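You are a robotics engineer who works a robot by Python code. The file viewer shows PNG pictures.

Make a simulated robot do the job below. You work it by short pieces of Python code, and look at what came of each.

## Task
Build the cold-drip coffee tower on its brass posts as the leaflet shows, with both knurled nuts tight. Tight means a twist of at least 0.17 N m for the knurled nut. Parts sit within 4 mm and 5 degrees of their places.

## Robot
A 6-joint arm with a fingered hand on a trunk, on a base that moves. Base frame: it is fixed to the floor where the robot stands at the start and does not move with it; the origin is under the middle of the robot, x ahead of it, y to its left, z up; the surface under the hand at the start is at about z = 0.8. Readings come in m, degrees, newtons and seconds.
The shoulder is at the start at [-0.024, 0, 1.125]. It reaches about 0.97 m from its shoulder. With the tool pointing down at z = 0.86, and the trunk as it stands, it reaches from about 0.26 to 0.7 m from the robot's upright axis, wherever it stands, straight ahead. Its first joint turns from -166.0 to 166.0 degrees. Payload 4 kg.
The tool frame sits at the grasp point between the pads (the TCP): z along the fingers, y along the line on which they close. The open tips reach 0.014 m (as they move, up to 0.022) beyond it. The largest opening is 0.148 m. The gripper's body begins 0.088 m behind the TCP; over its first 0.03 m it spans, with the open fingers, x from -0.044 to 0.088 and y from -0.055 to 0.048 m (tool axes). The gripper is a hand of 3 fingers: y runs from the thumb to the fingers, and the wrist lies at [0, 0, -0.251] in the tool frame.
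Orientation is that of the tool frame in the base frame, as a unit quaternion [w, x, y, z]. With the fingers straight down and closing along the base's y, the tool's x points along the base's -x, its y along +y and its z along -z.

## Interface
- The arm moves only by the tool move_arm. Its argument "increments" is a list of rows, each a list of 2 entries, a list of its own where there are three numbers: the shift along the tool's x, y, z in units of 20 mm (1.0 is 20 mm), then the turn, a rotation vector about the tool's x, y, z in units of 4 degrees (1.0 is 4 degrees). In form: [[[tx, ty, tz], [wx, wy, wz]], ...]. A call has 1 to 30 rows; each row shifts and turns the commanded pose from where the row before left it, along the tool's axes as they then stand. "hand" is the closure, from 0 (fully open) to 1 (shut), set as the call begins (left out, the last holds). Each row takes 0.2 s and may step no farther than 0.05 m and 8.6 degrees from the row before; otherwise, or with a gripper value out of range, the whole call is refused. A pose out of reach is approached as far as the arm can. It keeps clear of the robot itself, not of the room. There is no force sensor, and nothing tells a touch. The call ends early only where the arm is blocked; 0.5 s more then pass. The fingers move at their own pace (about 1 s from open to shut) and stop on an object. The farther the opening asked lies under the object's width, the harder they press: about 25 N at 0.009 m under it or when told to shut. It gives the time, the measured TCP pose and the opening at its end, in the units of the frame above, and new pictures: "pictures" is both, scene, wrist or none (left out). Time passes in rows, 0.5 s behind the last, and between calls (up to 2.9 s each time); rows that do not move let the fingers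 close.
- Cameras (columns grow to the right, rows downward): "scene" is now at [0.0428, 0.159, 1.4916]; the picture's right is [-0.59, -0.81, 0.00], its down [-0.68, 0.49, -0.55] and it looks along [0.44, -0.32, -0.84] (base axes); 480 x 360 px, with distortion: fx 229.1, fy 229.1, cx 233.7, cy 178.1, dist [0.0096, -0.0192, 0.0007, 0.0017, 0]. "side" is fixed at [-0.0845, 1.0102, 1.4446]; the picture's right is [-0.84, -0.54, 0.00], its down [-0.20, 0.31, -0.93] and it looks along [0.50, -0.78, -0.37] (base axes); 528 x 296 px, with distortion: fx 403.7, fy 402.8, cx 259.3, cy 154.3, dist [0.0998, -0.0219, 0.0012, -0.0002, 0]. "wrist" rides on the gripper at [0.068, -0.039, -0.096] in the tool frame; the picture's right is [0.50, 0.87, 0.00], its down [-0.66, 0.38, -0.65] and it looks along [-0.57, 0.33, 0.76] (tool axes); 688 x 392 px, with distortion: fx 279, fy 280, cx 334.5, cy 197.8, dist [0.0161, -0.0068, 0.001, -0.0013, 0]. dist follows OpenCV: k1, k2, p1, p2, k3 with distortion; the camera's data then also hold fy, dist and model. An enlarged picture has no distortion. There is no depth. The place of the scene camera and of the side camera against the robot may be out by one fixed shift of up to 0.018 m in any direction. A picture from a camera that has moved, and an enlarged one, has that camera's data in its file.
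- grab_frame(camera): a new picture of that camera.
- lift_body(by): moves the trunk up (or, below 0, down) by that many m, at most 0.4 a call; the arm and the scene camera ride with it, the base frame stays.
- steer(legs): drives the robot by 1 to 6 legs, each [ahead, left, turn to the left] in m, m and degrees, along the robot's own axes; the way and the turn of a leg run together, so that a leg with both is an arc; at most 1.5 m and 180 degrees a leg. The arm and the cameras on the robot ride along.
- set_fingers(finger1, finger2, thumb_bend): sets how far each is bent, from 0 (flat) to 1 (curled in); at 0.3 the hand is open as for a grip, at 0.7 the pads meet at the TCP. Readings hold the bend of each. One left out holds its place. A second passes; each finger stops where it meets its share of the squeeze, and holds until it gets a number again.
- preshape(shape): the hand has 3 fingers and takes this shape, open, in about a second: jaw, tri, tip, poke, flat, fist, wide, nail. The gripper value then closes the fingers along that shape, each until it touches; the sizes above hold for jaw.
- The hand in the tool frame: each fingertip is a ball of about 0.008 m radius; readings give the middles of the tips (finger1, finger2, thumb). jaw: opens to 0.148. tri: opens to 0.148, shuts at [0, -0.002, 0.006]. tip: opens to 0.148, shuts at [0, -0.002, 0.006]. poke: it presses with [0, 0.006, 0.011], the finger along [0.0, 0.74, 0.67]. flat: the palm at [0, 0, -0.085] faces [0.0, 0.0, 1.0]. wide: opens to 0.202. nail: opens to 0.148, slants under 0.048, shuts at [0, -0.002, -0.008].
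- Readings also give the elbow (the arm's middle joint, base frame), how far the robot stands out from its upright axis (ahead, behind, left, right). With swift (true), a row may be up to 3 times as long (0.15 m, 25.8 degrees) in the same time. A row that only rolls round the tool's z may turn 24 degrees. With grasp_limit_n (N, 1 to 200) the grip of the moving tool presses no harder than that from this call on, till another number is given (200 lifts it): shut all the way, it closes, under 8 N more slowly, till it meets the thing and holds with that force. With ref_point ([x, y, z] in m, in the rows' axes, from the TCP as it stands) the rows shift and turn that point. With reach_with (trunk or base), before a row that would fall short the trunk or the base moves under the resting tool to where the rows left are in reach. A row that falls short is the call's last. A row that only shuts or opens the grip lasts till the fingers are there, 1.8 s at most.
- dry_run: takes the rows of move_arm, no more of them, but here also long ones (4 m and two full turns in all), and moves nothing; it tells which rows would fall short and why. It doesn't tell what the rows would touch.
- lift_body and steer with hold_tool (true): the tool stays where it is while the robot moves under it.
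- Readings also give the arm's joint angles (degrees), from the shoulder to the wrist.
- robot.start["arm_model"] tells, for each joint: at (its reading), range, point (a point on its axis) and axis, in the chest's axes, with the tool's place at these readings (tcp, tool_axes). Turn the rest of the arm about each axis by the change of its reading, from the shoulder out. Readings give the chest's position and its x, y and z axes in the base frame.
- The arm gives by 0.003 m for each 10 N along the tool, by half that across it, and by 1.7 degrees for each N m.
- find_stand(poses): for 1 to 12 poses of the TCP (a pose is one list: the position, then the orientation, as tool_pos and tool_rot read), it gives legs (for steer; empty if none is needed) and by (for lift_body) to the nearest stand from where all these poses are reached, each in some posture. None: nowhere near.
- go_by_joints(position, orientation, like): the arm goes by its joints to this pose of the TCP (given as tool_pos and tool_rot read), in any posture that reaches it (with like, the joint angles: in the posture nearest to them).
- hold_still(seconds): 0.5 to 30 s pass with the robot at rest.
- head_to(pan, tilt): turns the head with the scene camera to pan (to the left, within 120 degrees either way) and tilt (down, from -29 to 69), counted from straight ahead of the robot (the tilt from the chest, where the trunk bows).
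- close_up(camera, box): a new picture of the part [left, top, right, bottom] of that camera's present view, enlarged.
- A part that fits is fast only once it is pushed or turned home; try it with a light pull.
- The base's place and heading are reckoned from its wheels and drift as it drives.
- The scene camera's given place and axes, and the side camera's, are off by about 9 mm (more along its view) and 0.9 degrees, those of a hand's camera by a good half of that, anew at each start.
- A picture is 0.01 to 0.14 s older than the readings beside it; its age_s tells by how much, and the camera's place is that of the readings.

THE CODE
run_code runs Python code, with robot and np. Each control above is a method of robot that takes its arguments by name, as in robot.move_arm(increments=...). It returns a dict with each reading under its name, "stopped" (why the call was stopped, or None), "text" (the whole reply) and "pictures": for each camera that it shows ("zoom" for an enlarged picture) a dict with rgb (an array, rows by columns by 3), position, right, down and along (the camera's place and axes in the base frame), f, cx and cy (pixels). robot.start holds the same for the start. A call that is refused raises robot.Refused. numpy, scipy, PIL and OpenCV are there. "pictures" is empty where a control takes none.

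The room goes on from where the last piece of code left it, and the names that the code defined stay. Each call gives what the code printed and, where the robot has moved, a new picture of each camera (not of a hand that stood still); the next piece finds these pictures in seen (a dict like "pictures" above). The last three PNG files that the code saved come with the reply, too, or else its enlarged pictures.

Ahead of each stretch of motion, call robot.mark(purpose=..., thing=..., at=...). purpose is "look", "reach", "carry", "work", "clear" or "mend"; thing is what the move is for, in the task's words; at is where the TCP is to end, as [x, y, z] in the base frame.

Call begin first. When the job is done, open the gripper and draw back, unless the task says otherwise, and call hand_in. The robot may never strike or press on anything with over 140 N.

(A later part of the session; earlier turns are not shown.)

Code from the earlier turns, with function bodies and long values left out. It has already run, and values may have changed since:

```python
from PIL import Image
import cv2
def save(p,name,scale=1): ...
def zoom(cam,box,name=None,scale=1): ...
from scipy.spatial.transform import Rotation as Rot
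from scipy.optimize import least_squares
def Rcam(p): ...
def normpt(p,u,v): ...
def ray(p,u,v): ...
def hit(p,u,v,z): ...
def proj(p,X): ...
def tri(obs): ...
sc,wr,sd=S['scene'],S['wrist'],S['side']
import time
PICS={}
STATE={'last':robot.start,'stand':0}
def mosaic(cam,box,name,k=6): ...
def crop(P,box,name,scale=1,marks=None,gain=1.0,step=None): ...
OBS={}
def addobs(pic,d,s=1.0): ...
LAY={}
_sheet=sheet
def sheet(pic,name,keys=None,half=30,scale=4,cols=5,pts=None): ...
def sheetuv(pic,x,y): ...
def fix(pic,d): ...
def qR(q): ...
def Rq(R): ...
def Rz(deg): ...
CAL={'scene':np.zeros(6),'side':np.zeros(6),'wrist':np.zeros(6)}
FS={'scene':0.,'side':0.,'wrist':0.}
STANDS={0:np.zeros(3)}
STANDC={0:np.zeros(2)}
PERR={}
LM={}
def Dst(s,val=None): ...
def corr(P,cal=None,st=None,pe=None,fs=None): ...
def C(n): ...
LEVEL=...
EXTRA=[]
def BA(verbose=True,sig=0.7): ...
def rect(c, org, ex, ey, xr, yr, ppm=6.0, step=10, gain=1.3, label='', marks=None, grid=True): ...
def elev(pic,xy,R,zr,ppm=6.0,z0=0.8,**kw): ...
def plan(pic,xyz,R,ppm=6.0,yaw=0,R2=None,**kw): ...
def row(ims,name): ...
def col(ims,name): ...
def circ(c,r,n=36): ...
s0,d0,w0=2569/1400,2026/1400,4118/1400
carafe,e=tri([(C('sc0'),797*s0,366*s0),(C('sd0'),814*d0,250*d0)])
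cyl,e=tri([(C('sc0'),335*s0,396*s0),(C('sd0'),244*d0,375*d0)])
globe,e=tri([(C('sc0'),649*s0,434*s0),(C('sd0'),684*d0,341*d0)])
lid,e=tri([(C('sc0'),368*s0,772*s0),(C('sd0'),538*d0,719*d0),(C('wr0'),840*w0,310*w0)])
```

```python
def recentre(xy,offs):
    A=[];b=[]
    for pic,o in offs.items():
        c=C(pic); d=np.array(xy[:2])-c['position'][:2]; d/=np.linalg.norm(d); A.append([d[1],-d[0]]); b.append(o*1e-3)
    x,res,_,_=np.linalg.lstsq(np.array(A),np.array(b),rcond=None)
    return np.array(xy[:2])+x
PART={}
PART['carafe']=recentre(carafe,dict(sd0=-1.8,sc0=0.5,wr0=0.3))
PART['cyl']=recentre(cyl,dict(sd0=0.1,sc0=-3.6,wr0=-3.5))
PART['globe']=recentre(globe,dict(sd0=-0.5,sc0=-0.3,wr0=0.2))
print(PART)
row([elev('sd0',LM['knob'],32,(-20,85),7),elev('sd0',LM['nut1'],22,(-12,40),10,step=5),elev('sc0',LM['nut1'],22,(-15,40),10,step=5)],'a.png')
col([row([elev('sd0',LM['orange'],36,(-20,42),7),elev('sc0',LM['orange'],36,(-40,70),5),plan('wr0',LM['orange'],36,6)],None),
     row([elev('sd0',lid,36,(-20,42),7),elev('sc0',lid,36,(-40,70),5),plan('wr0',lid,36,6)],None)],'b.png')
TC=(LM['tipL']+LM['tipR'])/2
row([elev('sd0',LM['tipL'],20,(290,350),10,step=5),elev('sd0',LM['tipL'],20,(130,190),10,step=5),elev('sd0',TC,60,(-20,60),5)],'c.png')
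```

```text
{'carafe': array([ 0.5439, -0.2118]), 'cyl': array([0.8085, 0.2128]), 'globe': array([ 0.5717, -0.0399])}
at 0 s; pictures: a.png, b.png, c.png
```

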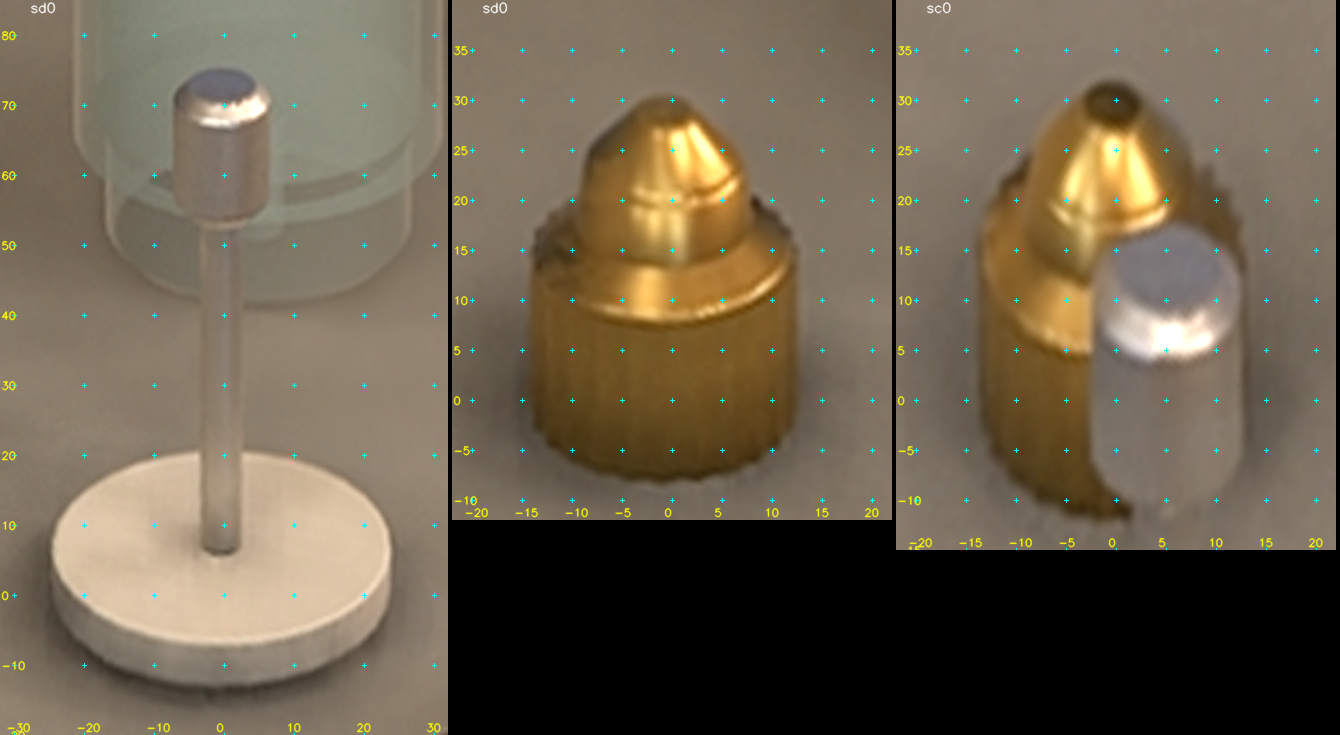

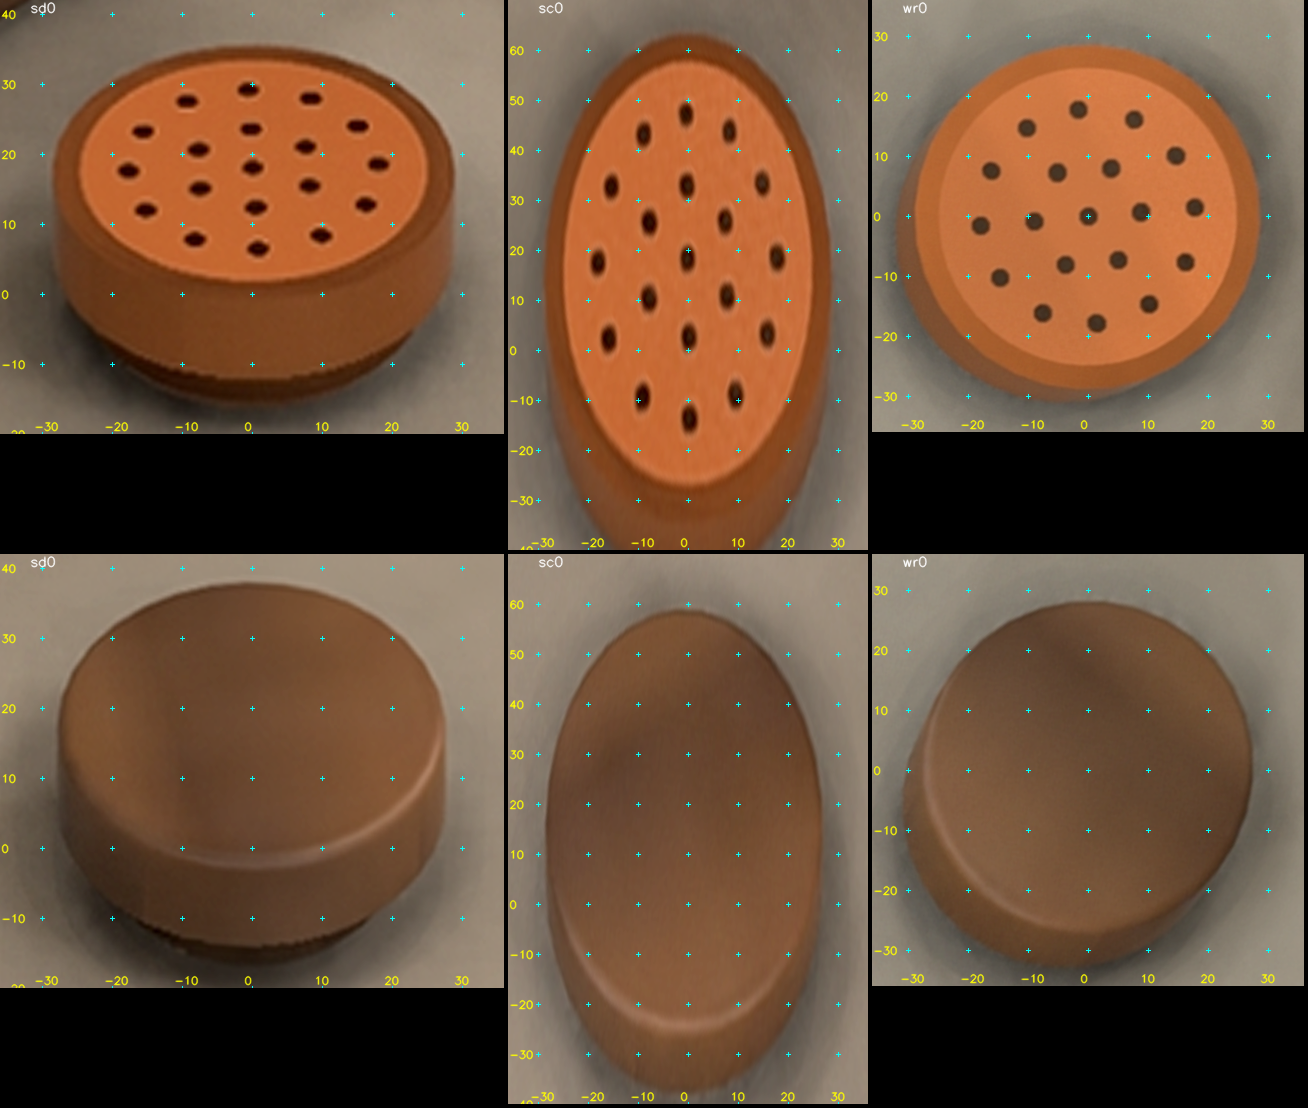

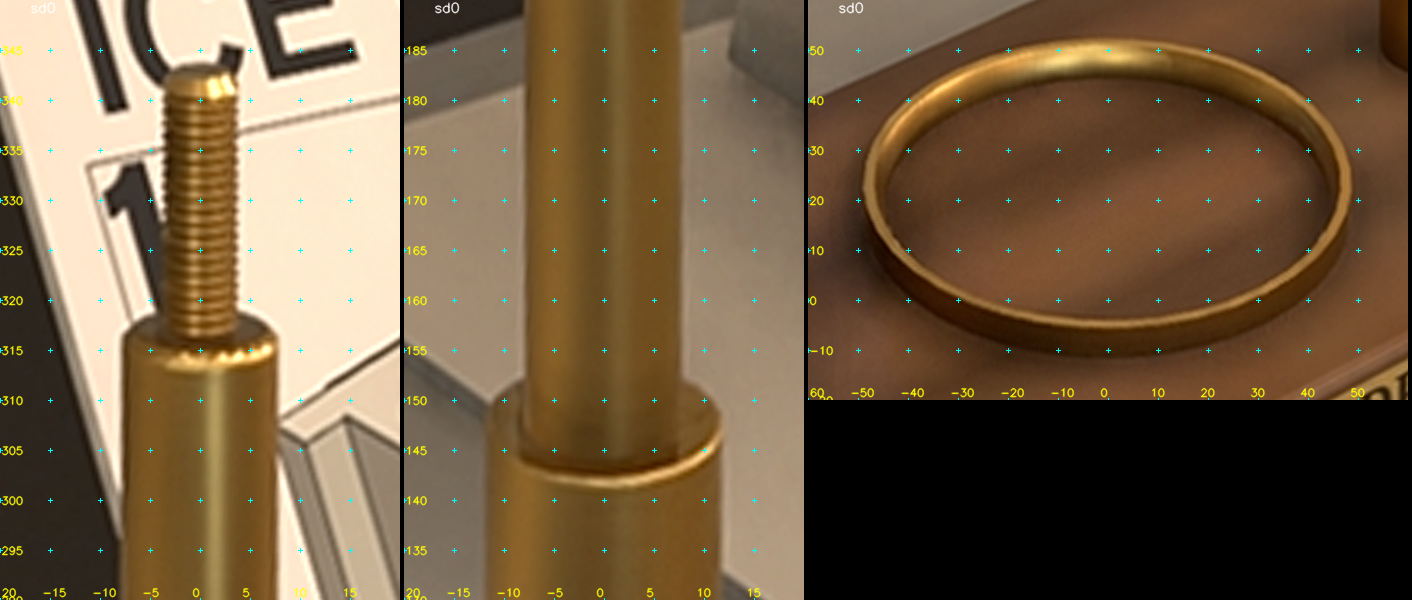

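```python
def shelfpose(a,b):
    d=LM[a]-LM[b]; return (LM[a]+LM[b])/2,np.degrees(np.arctan2(d[1],d[0]))
cD,yD=shelfpose('d1','d2'); cL,yL=shelfpose('l1','l2'); print(cD,yD,cL,yL)
col([plan('sc0',cD,120,5.5,yD,60),plan('sc0',cL,120,5.5,yL,60)],'a.png')
col([plan('sd0',cD,120,5.5,yD,60),plan('sd0',cL,120,5.5,yL,60)],'b.png')
n2=hit(C('sc0'),832*s0,255*s0,0.8295); print(n2)
row([elev('sc0',n2,22,(-15,40),10,step=5),elev('sd0',n2,22,(-15,40),10,step=5),elev('sd0',LM['l1'],30,(-20,30),10,step=5)],'c.png')
for k,(u,v) in dict(iceBR=(795,372),cdBL=(938,445),cdBR=(1127,292),cdfoot=(825,370),tblBL=(254,432),tblFL=(313,882),tblF=(1390,395),tblB=(780,268),g1=(609,585),g2=(672,693),g3=(935,548)).items(): print(k,hit(C('sc0'),u*s0,v*s0,0.799))
for k,(u,v) in dict(iceBL=(427,487),icefoot=(290,419)).items(): print(k,hit(C('sd0'),u*d0,v*d0,0.799))
print('cdTR',hit(C('sc0'),1099*s0,52*s0,1.062))
```

```text
[ 0.2641 -0.6621  0.8106] 74.67189724593439 [ 0.34   -0.3769  0.8108] 76.85531352831282
[ 0.7718 -0.4451  0.8295]
iceBR [ 0.6384 -0.2814  0.799 ]
cdBL [ 0.4342 -0.3452  0.799 ]
cdBR [ 0.4894 -0.755   0.799 ]
cdfoot [ 0.6181 -0.3151  0.799 ]
tblBL [0.9512 0.3202 0.799 ]
tblFL [0.3821 0.4195 0.799 ]
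tblF [ 0.1594 -0.8591  0.799 ]
tblB [ 0.8267 -0.3933  0.799 ]
g1 [0.4947 0.0719 0.799 ]
g2 [0.3491 0.0817 0.799 ]
g3 [ 0.3247 -0.2406  0.799 ]
iceBL [0.7071 0.1272 0.799 ]
icefoot [0.8867 0.0967 0.799 ]
cdTR [ 0.6348 -0.7297  1.062 ]
at 0 s; pictures: a.png, b.png, c.png
```

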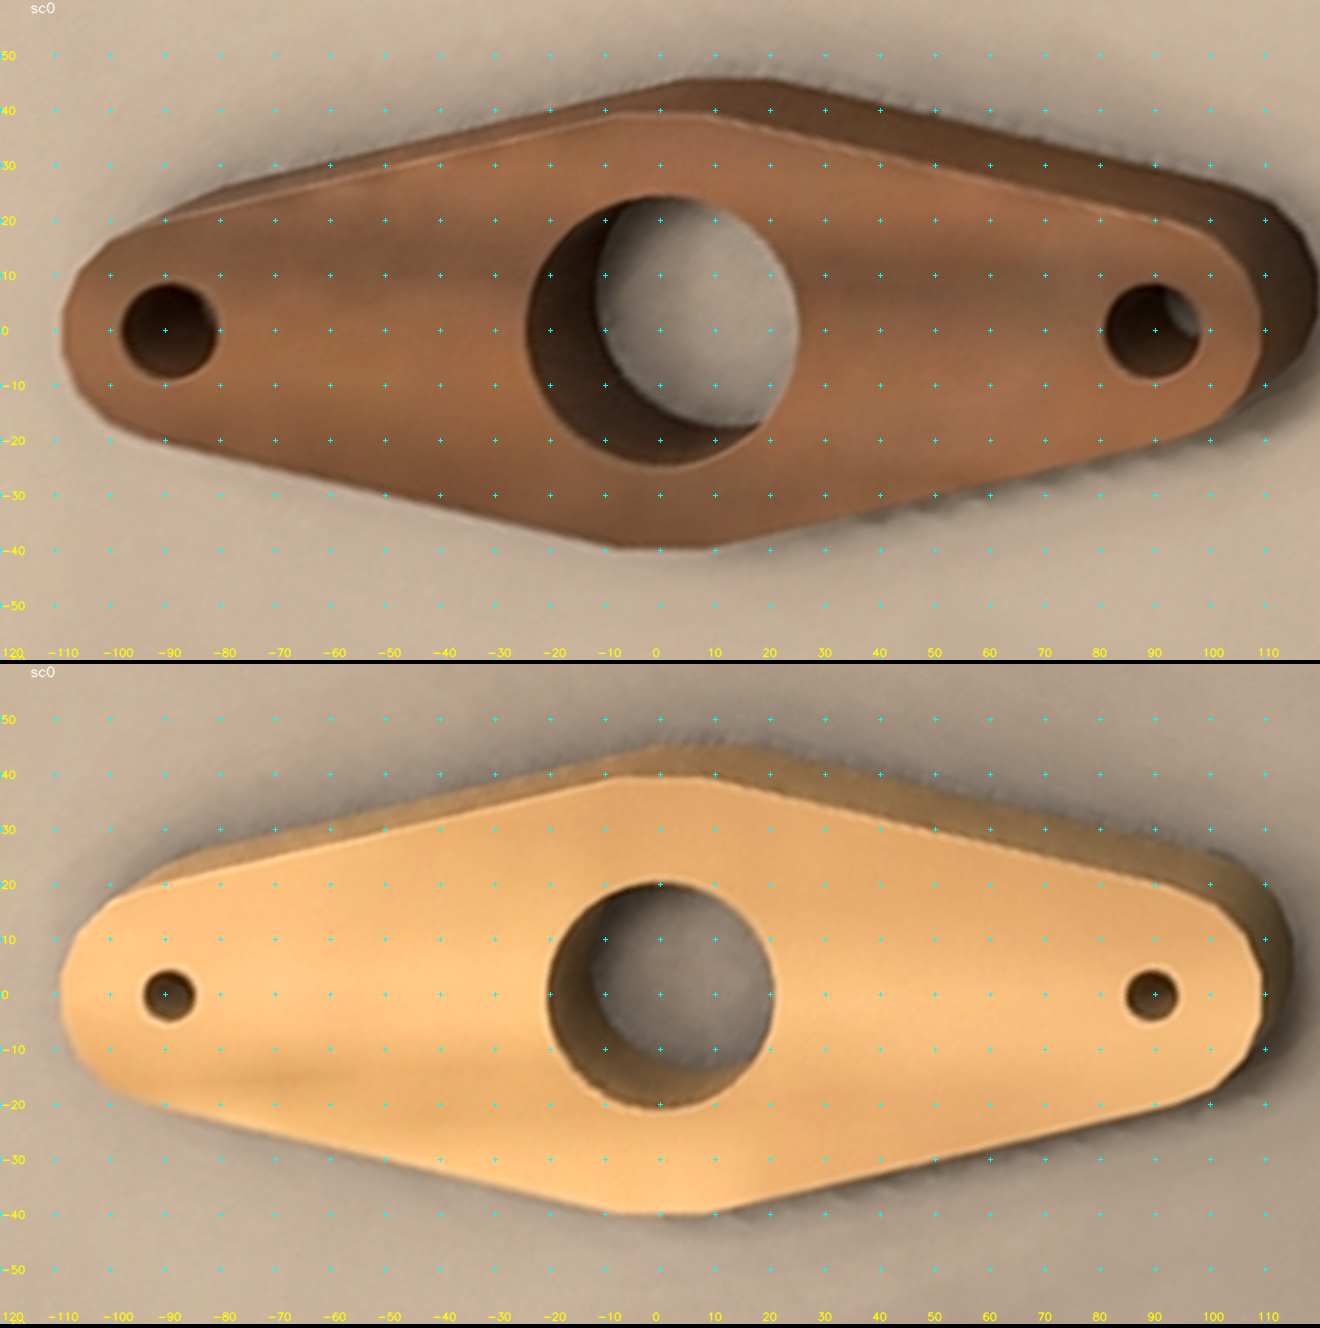

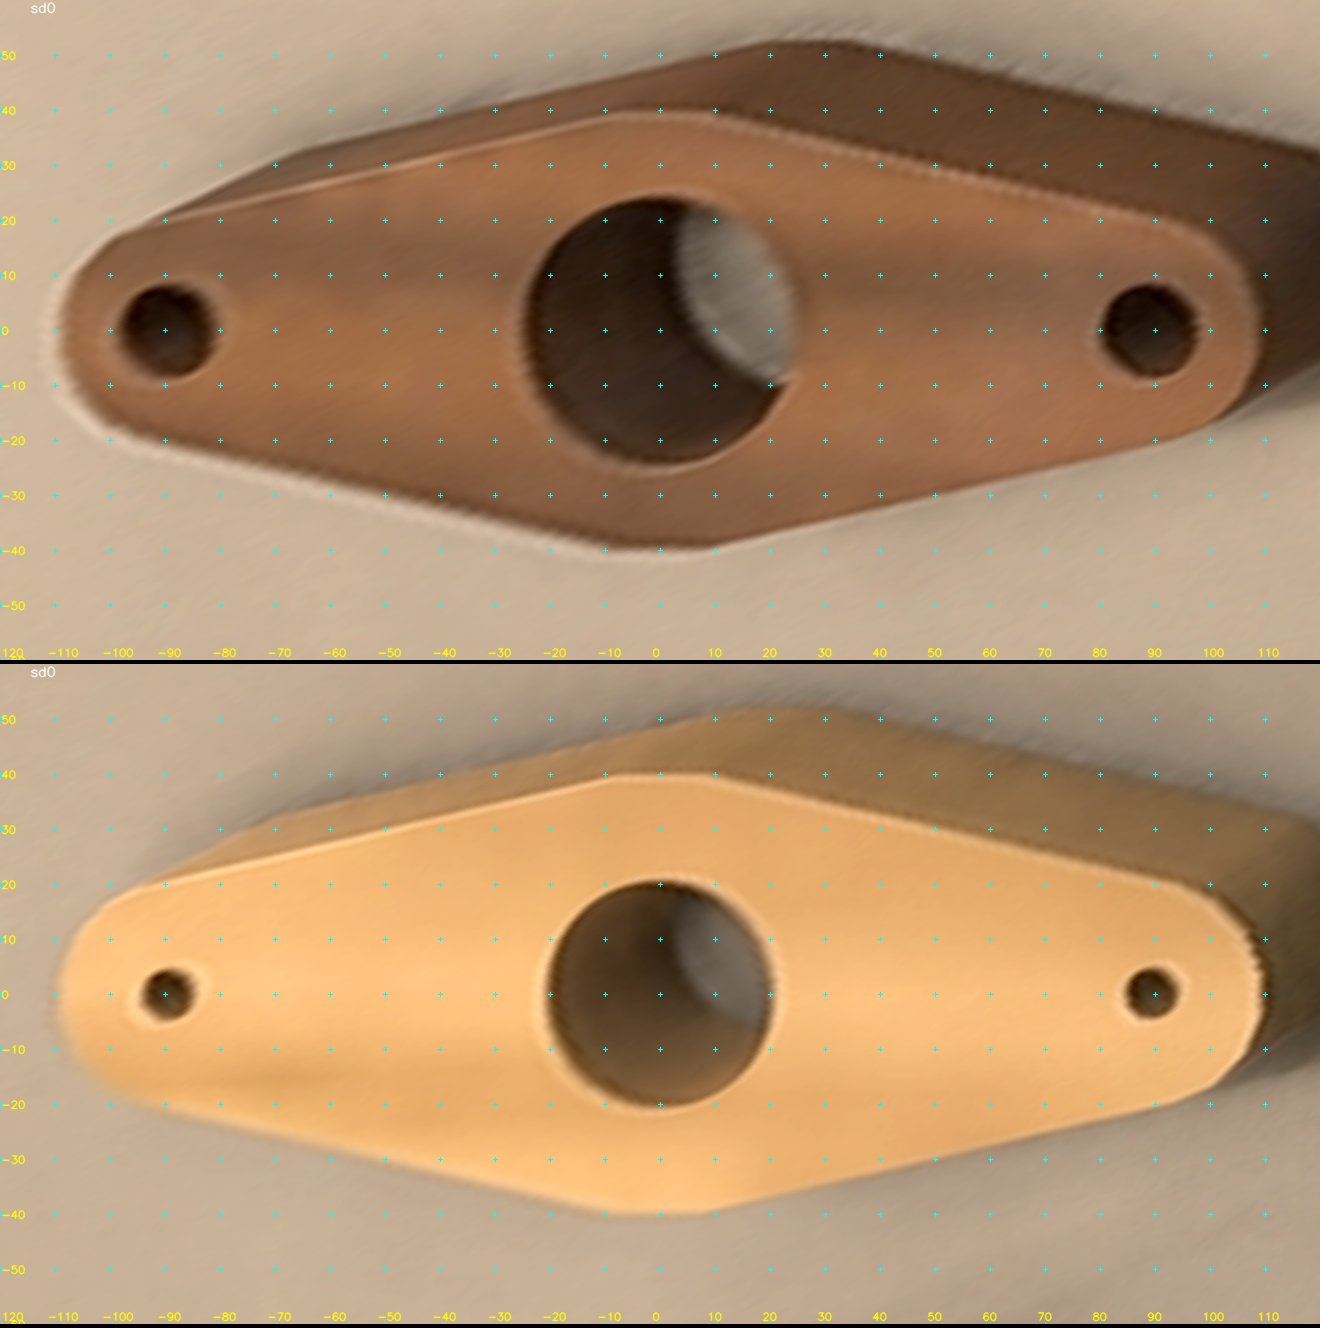

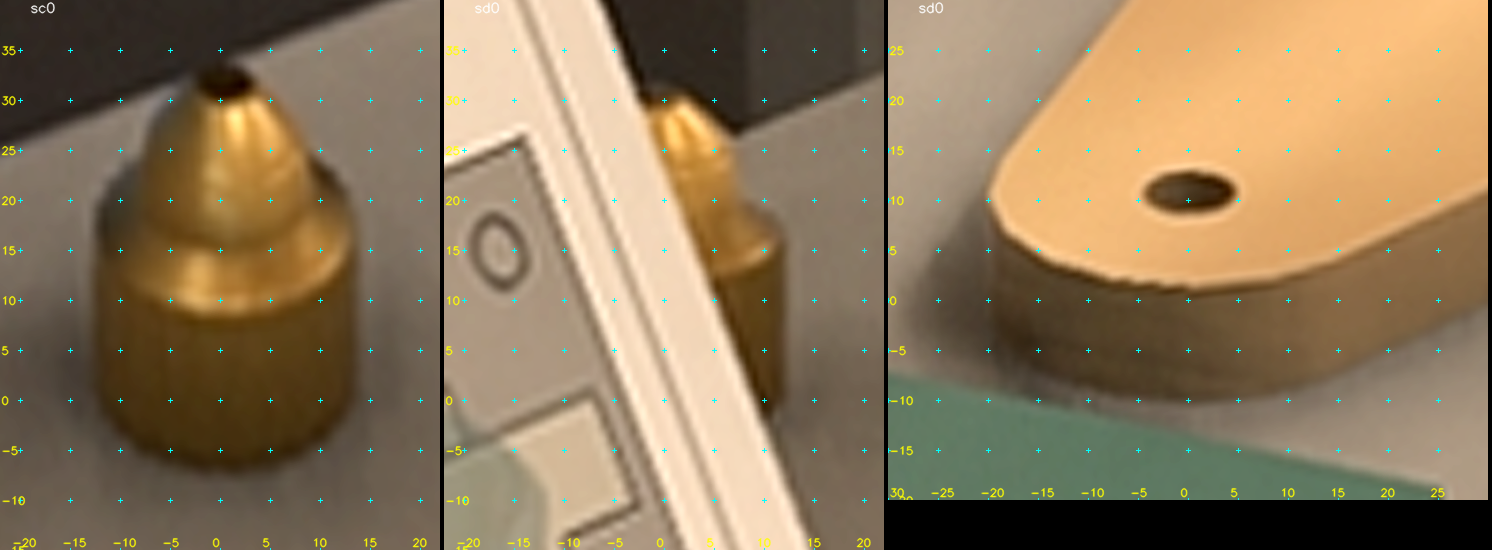

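```python
PART['nut2']=recentre(n2,dict(sc0=0.4,sd0=-1.0)); PART['nut1']=recentre(LM['nut1'],dict(sd0=-0.8,sc0=-0.2)); PART['filter']=recentre(LM['knob'],dict(sd0=-0.3,sc0=0))
PART['orange']=LM['orange'][:2].copy(); PART['lid']=recentre(lid,dict(sd0=0,sc0=-0.7)); print(PART)
mosaic('side',[380,0,528,296],'sd0r',k=3)
row([elev('sd0r',[0,0],350,(300,1500),0.8,z0=0,step=100)],'a.png')
def down(yaw):  # tool pointing down, tool y along base direction yaw+90 ; yaw=0 is the start pose
    return Rz(yaw)@np.diag([-1.,1.,-1.])
def pose(p,yaw=0): return [float(v) for v in p]+Rq(down(yaw))
for nm,ps in {'nut2':[pose([*PART['nut2'],0.812])],'cyl':[pose([*PART['cyl'],0.89])],'top':[pose([*TC[:2],1.31])],'dark':[pose([*cD[:2],0.812])],
   'towerall':[pose([*PART['cyl'],0.89]),pose([*TC[:2],1.31]),pose([*PART['nut1'],0.812]),pose([*PART['carafe'],0.91])]}.items():
    r=robot.find_stand(poses=ps); print(nm,r['text'])
```

```text
{'carafe': array([ 0.5439, -0.2118]), 'cyl': array([0.8085, 0.2128]), 'globe': array([ 0.5717, -0.0399]), 'nut2': array([ 0.7747, -0.448 ]), 'nut1': array([0.8039, 0.3008]), 'filter': array([0.7364, 0.2837]), 'orange': array([0.4362, 0.1879]), 'lid': array([0.4349, 0.344 ])}
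nut2 legs: [[0.15, -0.375, 0.0]]
by: -0.1
cyl legs: [[0.45, 0.6, 0.0], [0.0, 0.0, -15.0]]
by: 0.0
top legs: [[0.675, 0.6, 0.0]]
by: 0.0
dark legs: [[0.075, -0.15, 0.0]]
by: 0.0
towerall legs: None
by: None
at 0 s; pictures: scene, wrist, side, a.png
```

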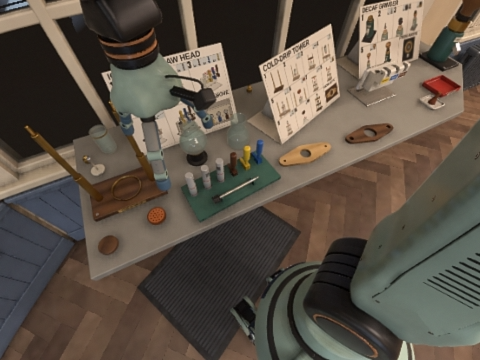

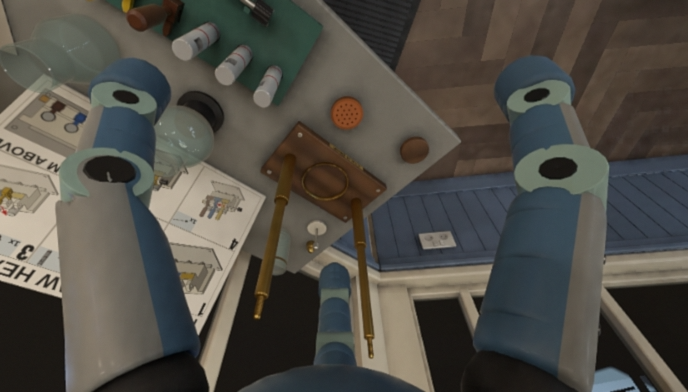

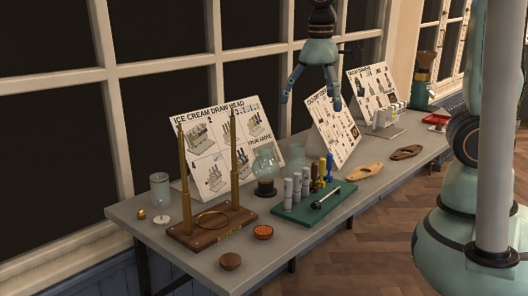

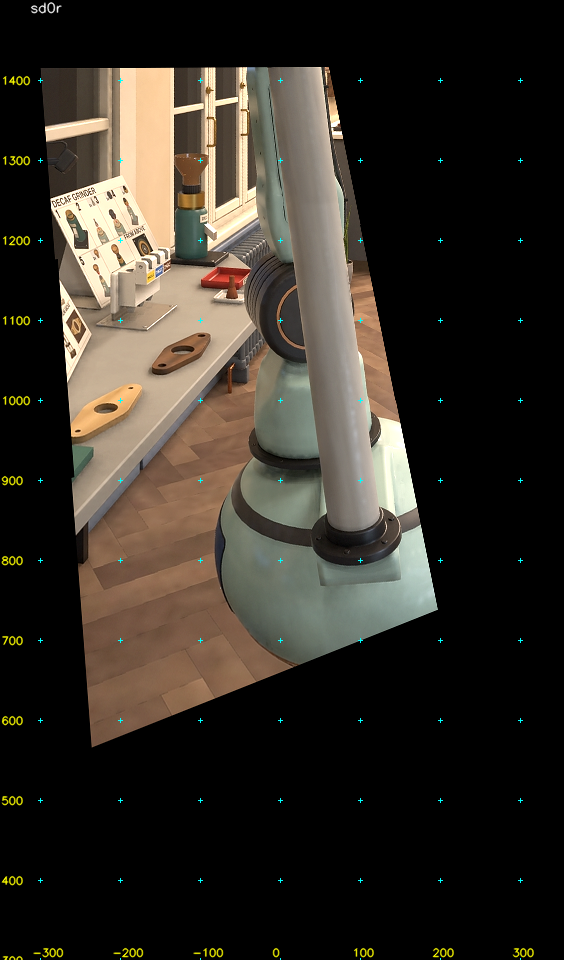

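```python
for u,v in [(139,287),(263,208),(300,233),(218,358),(232,308),(247,297)]: print(u,v,hit(sc,u,v,0.0))
for p in [[0.75,0,0.9],[0.8,0,0.9],[0.85,0,0.9],[0.9,0,0.9],[0.75,0.1,0.9],[0.75,0.2,0.9],[0.7,0.3,0.9],[0.8,-0.2,0.9],[0.85,-0.2,0.9],[0.585,0.225,1.16],[0.585,0.225,1.2],[0.585,0.225,1.25],[0.736,0.284,0.87],[0.804,0.3,0.812]]:
    r=robot.find_stand(poses=[pose(p)]); print(p,r['text'].replace('\n',' '))
```

```text
139 287 [0.5377 0.4957 0.    ]
263 208 [ 0.502  -0.4327  0.    ]
300 233 [ 0.215  -0.5148 -0.    ]
218 358 [-0.0142  0.3016  0.    ]
232 308 [0.1263 0.1113 0.    ]
247 297 [0.1205 0.0082 0.    ]
[0.75, 0, 0.9] legs: [[0.525, 0.525, 0.0], [0.0, 0.0, -60.0]] by: 0.0
[0.8, 0, 0.9] legs: [[0.675, 0.525, 0.0], [0.0, 0.0, -30.0]] by: -0.1
[0.85, 0, 0.9] legs: [[0.675, 0.525, 0.0]] by: -0.2
[0.9, 0, 0.9] legs: [[0.675, 0.525, 0.0]] by: -0.2
[0.75, 0.1, 0.9] legs: [[0.525, 0.6, 0.0], [0.0, 0.0, -15.0]] by: 0.0
[0.75, 0.2, 0.9] legs: [[0.375, 0.6, 0.0]] by: 0.0
[0.7, 0.3, 0.9] legs: [[0.225, 0.525, 0.0]] by: 0.0
[0.8, -0.2, 0.9] legs: None by: None
[0.85, -0.2, 0.9] legs: None by: None
[0.585, 0.225, 1.16] legs: [[0.225, 0.525, 0.0]] by: 0.0
[0.585, 0.225, 1.2] legs: [[0.225, 0.525, 0.0]] by: 0.0
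[0.585, 0.225, 1.25] legs: [[0.375, 0.6, 0.0]] by: 0.0
[0.736, 0.284, 0.87] legs: [[0.225, 0.525, 0.0]] by: 0.0
[0.804, 0.3, 0.812] legs: [[0.375, 0.6, 0.0]] by: 0.0
at 0 s; pictures: scene, wrist, side
```

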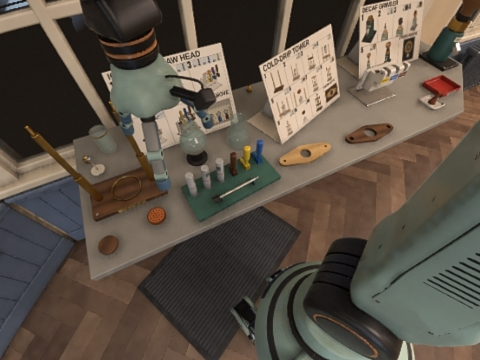

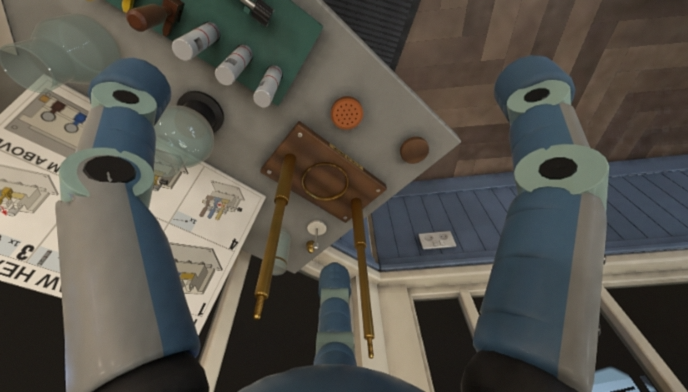

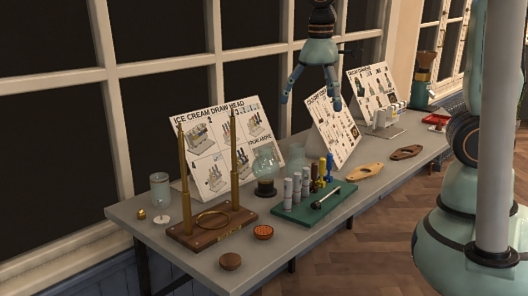

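```python
for p in [[0.8,-0.3,0.9],[0.8,-0.45,0.9],[0.8,-0.6,0.9],[0.85,-0.6,0.9],[0.9,-0.6,0.9],[0.7,-0.2,0.9],[0.75,-0.2,0.9],[0.7,0,0.9],[0.66,0,0.9],[0.3,0.7,0.9],[0.5,0.6,0.9],[0.55,0.5,0.9],[0.6,0.4,0.9],[0.6,0.3,0.9],[0.585,0.225,0.95],[0.585,0.225,1.1],[0.3,0.9,0.9],[0.5,0.9,0.9]]:
    r=robot.find_stand(poses=[pose(p)]); print(p,r['text'].replace('\n',' '))
r=robot.dry_run(increments=[[[-(0.75-0.3315)/0.02,(0.1-0.0995)/0.02,(1.194-0.9)/0.02],[0,0,0]]]); print(r['text'])
r=robot.dry_run(increments=[[[-(0.585-0.3315)/0.02,(0.225-0.0995)/0.02,(1.194-1.16)/0.02],[0,0,0]]]); print(r['text'])
```

```text
[0.8, -0.3, 0.9] legs: None by: None
[0.8, -0.45, 0.9] legs: None by: None
[0.8, -0.6, 0.9] legs: [[1.2, -1.125, 0.0]] by: 0.0
[0.85, -0.6, 0.9] legs: [[1.2, -1.125, 0.0]] by: 0.0
[0.9, -0.6, 0.9] legs: [[1.2, -1.125, 0.0]] by: 0.0
[0.7, -0.2, 0.9] legs: [[0.15, -0.3, 0.0], [0.0, 0.0, 15.0]] by: -0.1
[0.75, -0.2, 0.9] legs: [[0.15, -0.3, 0.0], [0.0, 0.0, 15.0]] by: -0.1
[0.7, 0, 0.9] legs: [[0.075, -0.075, 0.0]] by: 0.0
[0.66, 0, 0.9] legs: [[0.075, -0.075, 0.0]] by: 0.0
[0.3, 0.7, 0.9] legs: [[0.0, 0.3, 0.0]] by: 0.0
[0.5, 0.6, 0.9] legs: [[0.0, 0.375, 0.0]] by: 0.0
[0.55, 0.5, 0.9] legs: [[0.0, 0.375, 0.0]] by: 0.0
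[0.6, 0.4, 0.9] legs: [[0.075, 0.525, 0.0]] by: 0.0
[0.6, 0.3, 0.9] legs: [[0.15, 0.525, 0.0]] by: 0.0
[0.585, 0.225, 0.95] legs: [[0.075, 0.0, 0.0], [0.0, 0.0, 15.0]] by: 0.0
[0.585, 0.225, 1.1] legs: [[0.075, 0.0, 0.0], [0.0, 0.0, 15.0]] by: 0.0
[0.3, 0.9, 0.9] legs: [[0.0, 0.525, 0.0]] by: 0.0
[0.5, 0.9, 0.9] legs: [[0.15, 0.525, 0.0]] by: 0.0
would fall short: row 1 (row 1: the arm is stretched; short by 0.072 m and 0.0 degrees; no clear posture reaches the last pose from here; it does with the base 0.2 m ahead and 0.0 to the left; it does with the tool turned by [0.0, -30.0, 0.0] degrees about the base axes; with reach_with the robot looks for a place from which the rows are in reach)
fingertips at the last pose, as now bent (base frame): [[0.678, 0.142, 0.893], [0.82, 0.142, 0.893], [0.749, 0.019, 0.893]]
every row is in reach
fingertips at the last pose, as now bent (base frame): [[0.513, 0.267, 1.153], [0.655, 0.267, 1.153], [0.584, 0.144, 1.153]]
at 0 s; pictures: scene, wrist, side
```

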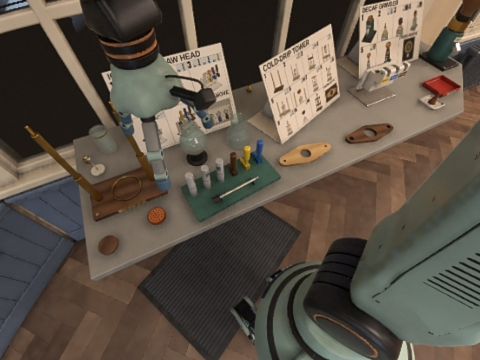

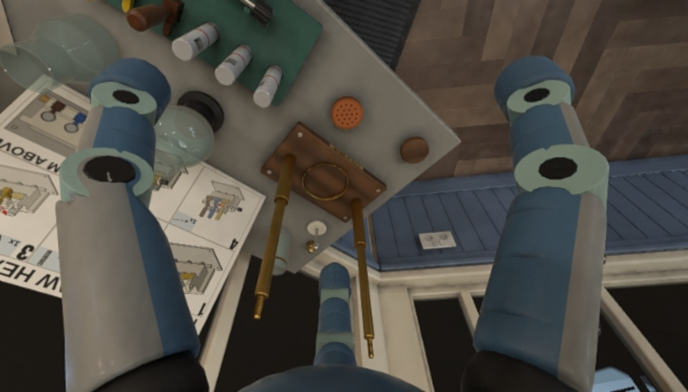

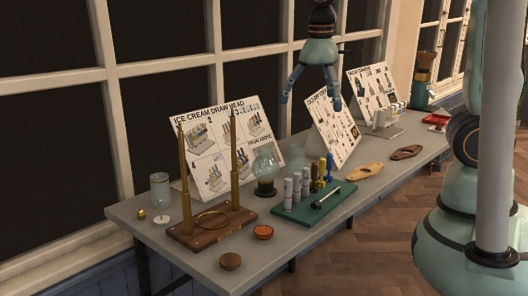

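```python
def probe(x,y,R=0.63,bs=(0,-120,150,45),z=0.95):
    ps=[pose([x-0.024+R*np.cos(np.radians(b)),y+R*np.sin(np.radians(b)),z],b) for b in bs]
    t=time.time(); r=robot.find_stand(poses=ps); return r['text'].replace('\n',' '),round(time.time()-t,1)
for x,y in [(-0.15,0),(0.075,0),(0.15,0),(0.15,-0.15),(0.075,0.15),(0.15,0.15),(0.075,0.3),(0.15,0.3),(0.15,-0.3),(0.225,0.15),(0.15,0.45)]:
    print((x,y),probe(x,y))
```

```text
(-0.15, 0) ('legs: [[-0.15, 0.0, 0.0]] by: 0.0', 0.2)
(0.075, 0) ('legs: [[0.075, 0.0, 0.0], [0.0, 0.0, 15.0]] by: 0.0', 0.2)
(0.15, 0) ('legs: None by: None', 0.2)
(0.15, -0.15) ('legs: None by: None', 0.2)
(0.075, 0.15) ('legs: None by: None', 0.3)
(0.15, 0.15) ('legs: None by: None', 0.2)
(0.075, 0.3) ('legs: None by: None', 0.2)
(0.15, 0.3) ('legs: None by: None', 0.3)
(0.15, -0.3) ('legs: [[0.15, -0.3, 0.0], [0.0, 0.0, 15.0]] by: -0.1', 0.2)
(0.225, 0.15) ('legs: None by: None', 0.3)
(0.15, 0.45) ('legs: [[0.15, 0.45, 0.0], [0.0, 0.0, -60.0]] by: 0.0', 0.3)
at 0 s; pictures: scene, wrist, side
```

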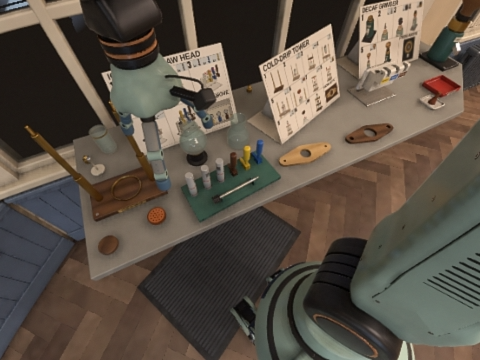

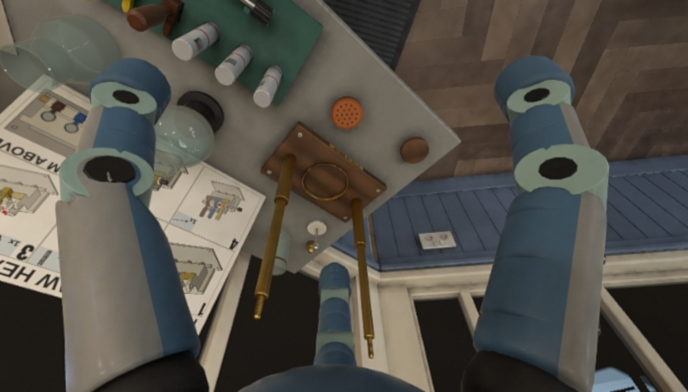

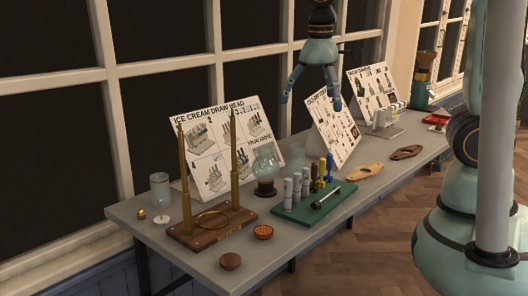

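```python
p=zoom('scene',[205,285,285,360],'a.png',2)
p=zoom('scene',[255,200,325,275],'b.png',2)
p=zoom('scene',[125,255,205,325],'c.png',2)
```

```text
at 0 s; pictures: a.png, b.png, c.png
```

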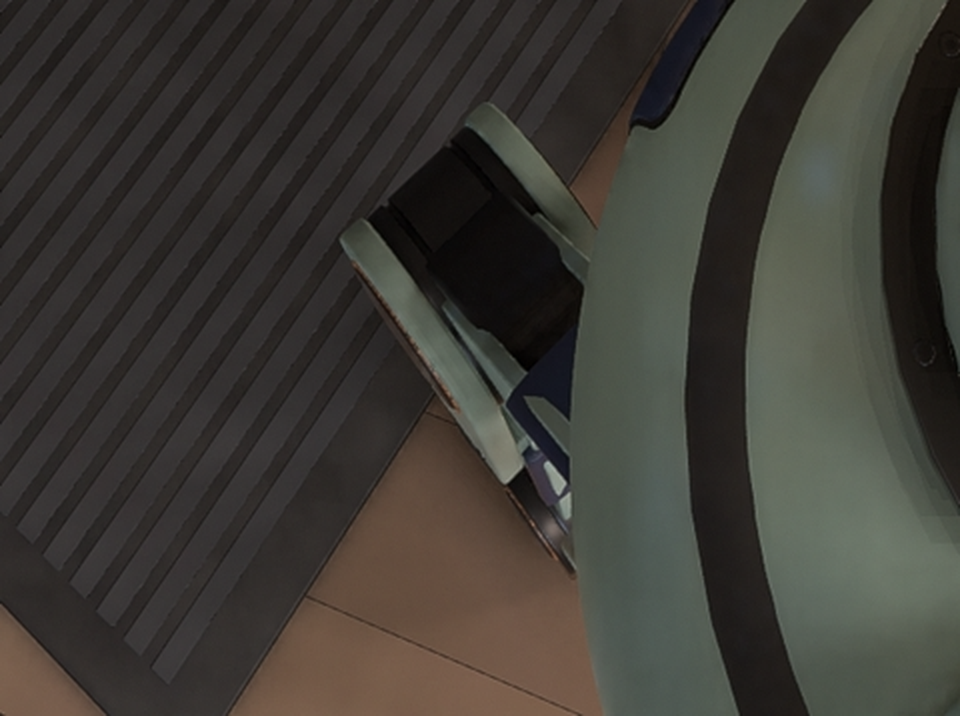

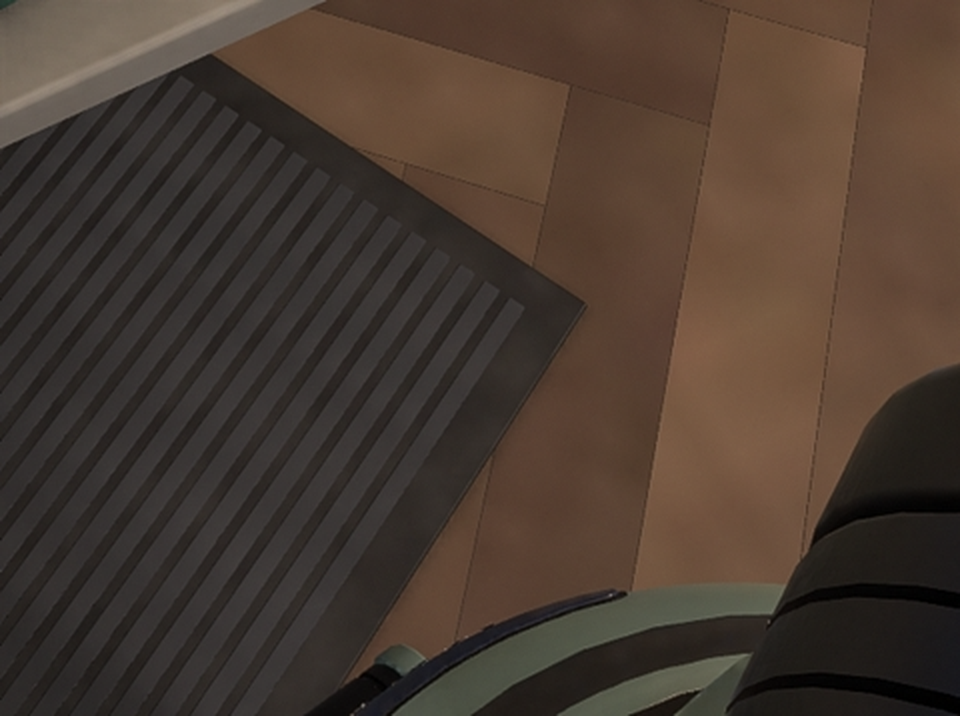

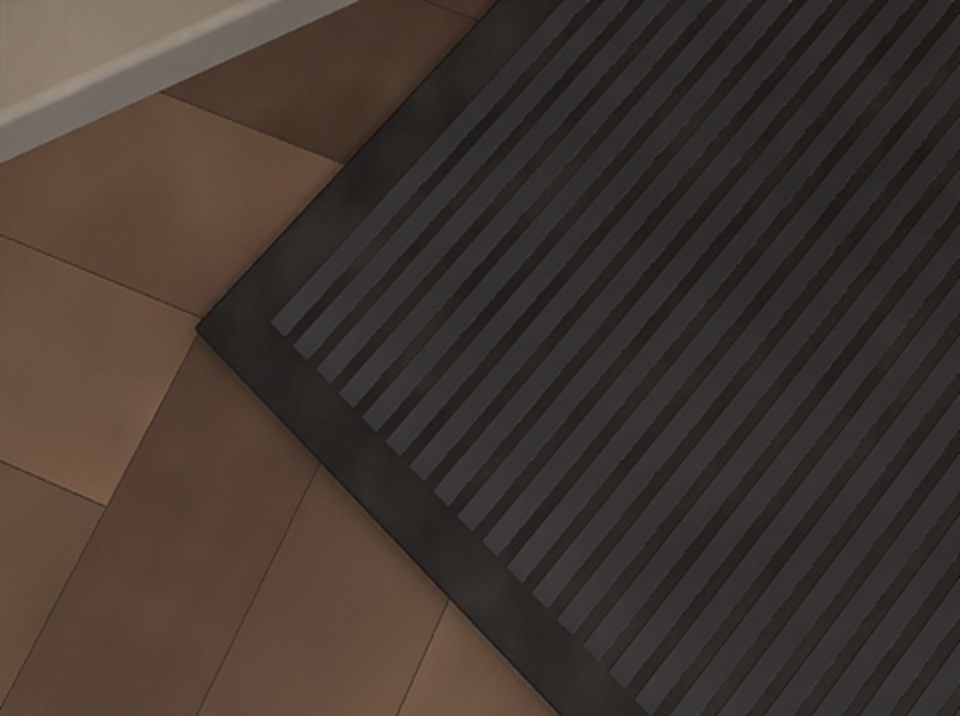

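```python
from scipy.spatial.transform import Slerp
LOG=[]
def upd(r):
    STATE['last']=r; LOG.append({k:v for k,v in r.items() if k not in('pictures',)})
    return r
def meas():
    L=STATE['last']; return np.array(L['tool_pos'],float),qR(L['tool_rot'])
def to_read(p,R=None):
    Rs,ts=Dst(STATE['stand']); return (Rs.T@(np.array(p)-ts), None if R is None else Rs.T@R)
def to_world(p,R=None):
    Rs,ts=Dst(STATE['stand']); return (Rs@np.array(p)+ts, None if R is None else Rs@R)
def yawof(R): return np.degrees(np.arctan2(-R[0,1],R[1,1]))
def tiltof(R): return np.degrees([np.arctan2(R[0,2],-R[2,2]),np.arctan2(R[1,2],-R[2,2])])
STATE['cmd']=meas()
def blend(pts,rad):
    pts=[np.array(p,float) for p in pts]; out=[pts[0]]
    if np.isscalar(rad): rad=[rad]*len(pts)
    for i in range(1,len(pts)-1):
        a,b,c=pts[i-1],pts[i],pts[i+1]; la,lc=np.linalg.norm(a-b),np.linalg.norm(c-b)
        ra=min(rad[i-1],la*(0.5 if i>1 else 0.8)); rc=min(rad[i-1],lc*(0.5 if i<len(pts)-2 else 0.8))
        A=b+(a-b)/la*ra; Cc=b+(c-b)/lc*rc
        out+=[(1-t)**2*A+2*t*(1-t)*b+t*t*Cc for t in np.linspace(0,1,16)]
    out.append(pts[-1]); return np.array(out)
def path(wps,R1=None,v=0.04,v0=0.006,v1=0.004,acc=0.008,rad=0.06,turn=(0.0,1.0),dyaw=None,wmax=8.0):
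    """world waypoints -> list of (p,R) in the readings' frame"""
    p0,R0=STATE['cmd']; P=blend([p0]+[to_read(w)[0] for w in wps],rad)
    R1=R0 if R1 is None else to_read([0,0,0],R1)[1]
    s=np.r_[0,np.cumsum(np.linalg.norm(np.diff(P,axis=0),axis=1))]; L=s[-1]
    dy=(yawof(R1)-yawof(R0)+180)%360-180
    if dyaw is not None: dy+=360*round((dyaw-dy)/360)
    rest=Rot.from_matrix(R1@(Rz(dy)@R0).T).as_rotvec()
    def frac(x):
        u=np.clip((x/max(L,1e-9)-turn[0])/(turn[1]-turn[0]),0,1); return 0.5*u+0.5*(3*u*u-2*u**3)
    ang=abs(dy)+np.degrees(np.linalg.norm(rest))
    g=np.linspace(0,L,600); ds=L/599
    vel=np.minimum(v,np.minimum(np.sqrt(v0**2+2*acc*g),np.sqrt(v1**2+2*acc*(L-g))))
    dfr=np.abs(np.gradient(frac(g)))*ang
    dt=np.maximum(ds/vel,dfr/wmax); T=np.r_[0,np.cumsum((dt[1:]+dt[:-1])/2)]
    n=max(1,int(np.ceil(T[-1]))); out=[]
    for i in range(1,n+1):
        x=np.interp(i/n*T[-1],T,g); f=frac(x) if L>1e-7 else i/n
        out.append((np.array([np.interp(x,s,P[:,k]) for k in range(3)]),Rot.from_rotvec(rest*f).as_matrix()@Rz(dy*f)@R0))
    return out
def rows_of(poses,start=None):
    p,R=STATE['cmd'] if start is None else start; rows=[]
    for q,Q in poses:
        rows.append([(R.T@(q-p)/0.02).tolist(),(np.degrees(Rot.from_matrix(R.T@Q).as_rotvec())/4).tolist()]); p,R=q,Q
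    return rows
def report(r):
    p,R=meas(); pc,Rc=STATE['cmd']; pw,Rw=to_world(p,R)
    print('t',r['time_s'],'stopped',r['stopped'],'| world',pw,'yaw %.2f'%yawof(Rw),'tilt',tiltof(Rw).round(2),'| meas-cmd mm',((p-pc)*1e3).round(1),'deg',np.degrees(Rot.from_matrix(R@Rc.T).as_rotvec()).round(2))
    print('   width',r['gripper_width'],'tips',r['fingertips'],'q',r['joint angles'],'trunk',r['trunk travel left (down, up)'])
def run(poses,hand=None,**kw):
    rows=rows_of(poses); n=int(np.ceil(len(rows)/30)); k=int(np.ceil(len(rows)/n))
    for i in range(0,len(rows),k):
        a=dict(increments=rows[i:i+k],**kw)
        if hand is not None: a['hand']=hand
        r=upd(robot.move_arm(**a)); STATE['cmd']=poses[min(i+k,len(rows))-1]
        if r['stopped']: print(r['text']); report(r); STATE['cmd']=meas(); return r
    report(r); return r
def dry(poses):
    idx=np.unique(np.linspace(0,len(poses)-1,min(30,len(poses))).round().astype(int))
    print(len(poses),'rows:',robot.dry_run(increments=rows_of([poses[i] for i in idx]))['text'].split('\nfingertips')[0])
def grip(h,n=1,**kw): return run([STATE['cmd']]*n,hand=h,**kw)
def mark(purpose,thing,at): robot.mark(purpose=purpose,thing=thing,at=[float(v) for v in to_read(at)[0]])
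cx_,cy_=PART['carafe']
ps=path([[cx_-0.01,cy_+0.015,1.06],[cx_,cy_,0.975]],down(-40),turn=(0,0.85))
dry(ps)
dry(ps[-1:]+[(np.array([cx_,cy_,0.913]),down(-40)),(np.array([cx_,cy_,1.1]),down(-40)),(np.array([0.45,0.14,1.08]),down(-40)),(np.array([*TC[:2],0.98]),down(-40)),(np.array([*TC[:2],0.93]),down(-40)),(np.array([*TC[:2],1.05]),down(-40))])
```

```text
16 rows: every row is in reach
7 rows: every row is in reach
at 0 s; pictures: scene, wrist, side
```

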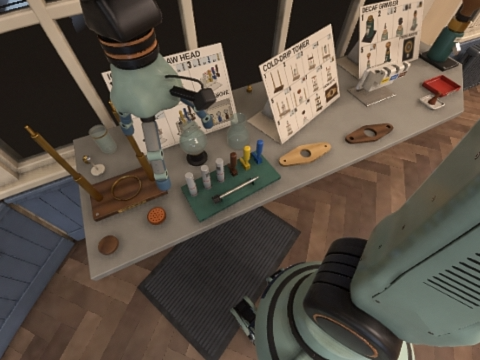

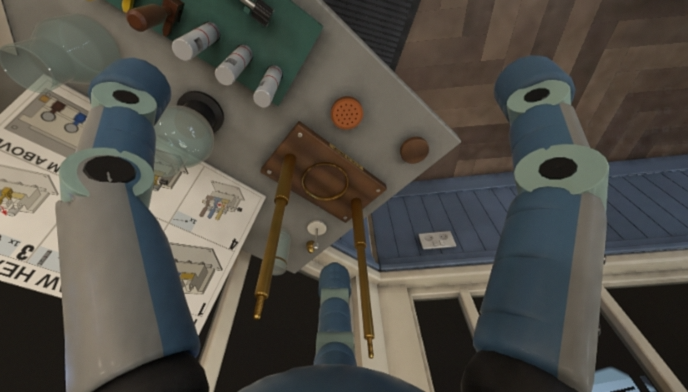

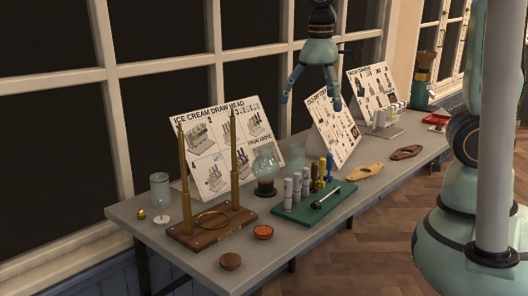

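```python
mosaic('side',[275,0,365,118],'sd0h')
def toolpts(X,P=None):
    L=STATE['last'] if P is None else P
    p,R=np.array(L['tool_pos']),qR(L['tool_rot']); st=STATE['stand'] if P is None else P['stand']
    Rs,ts=Dst(st); return (np.atleast_2d(X)@R.T+p)@Rs.T+ts
def ballring(c,X,r=0.008,n=24):
    d=X-c['position']; d/=np.linalg.norm(d); a=np.cross(d,[0,0,1.]); a/=np.linalg.norm(a); b=np.cross(d,a); t=np.linspace(0,2*np.pi,n,endpoint=False)
    return X+r*(np.outer(np.cos(t),a)+np.outer(np.sin(t),b))
def showtips(pic,name,half=70,scale=3):
    P=PICS[pic]; c=C(pic); T=toolpts(P['tips'],P); ims=[]
    for X in T:
        u,v=proj(c,X)[0]; ims.append(crop(P,[u-half,v-half,u+half,v+half],None,scale,marks=[proj(c,ballring(c,X)),proj(c,X)],gain=1.3))
    return row(ims,name)
col([showtips('sd0h',None),showtips('sc0',None),showtips('wr0',None,420,0.5)],'a.png')
camo=toolpts([0.068,-0.039,-0.096])[0]; print(camo)
row([elev('sd0h',toolpts([0,0,0])[0],130,(-20,260),3.2,z0=1.1941,step=20,marks=[camo]),elev('sd0h',camo,40,(70,150),7,z0=1.1941,marks=[camo])],'b.png')
c=C('sc0'); u,v=proj(c,camo)[0]; crop(PICS['sc0'],[u-250,v-200,u+150,v+100],'c.png',2.5,marks=[proj(c,camo),proj(c,toolpts([0.068+0.57*0.012,-0.039-0.33*0.012,-0.096-0.76*0.012]))],gain=2)
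```

```text
[0.2635 0.0605 1.2901]
at 0 s; pictures: a.png, b.png, c.png
```

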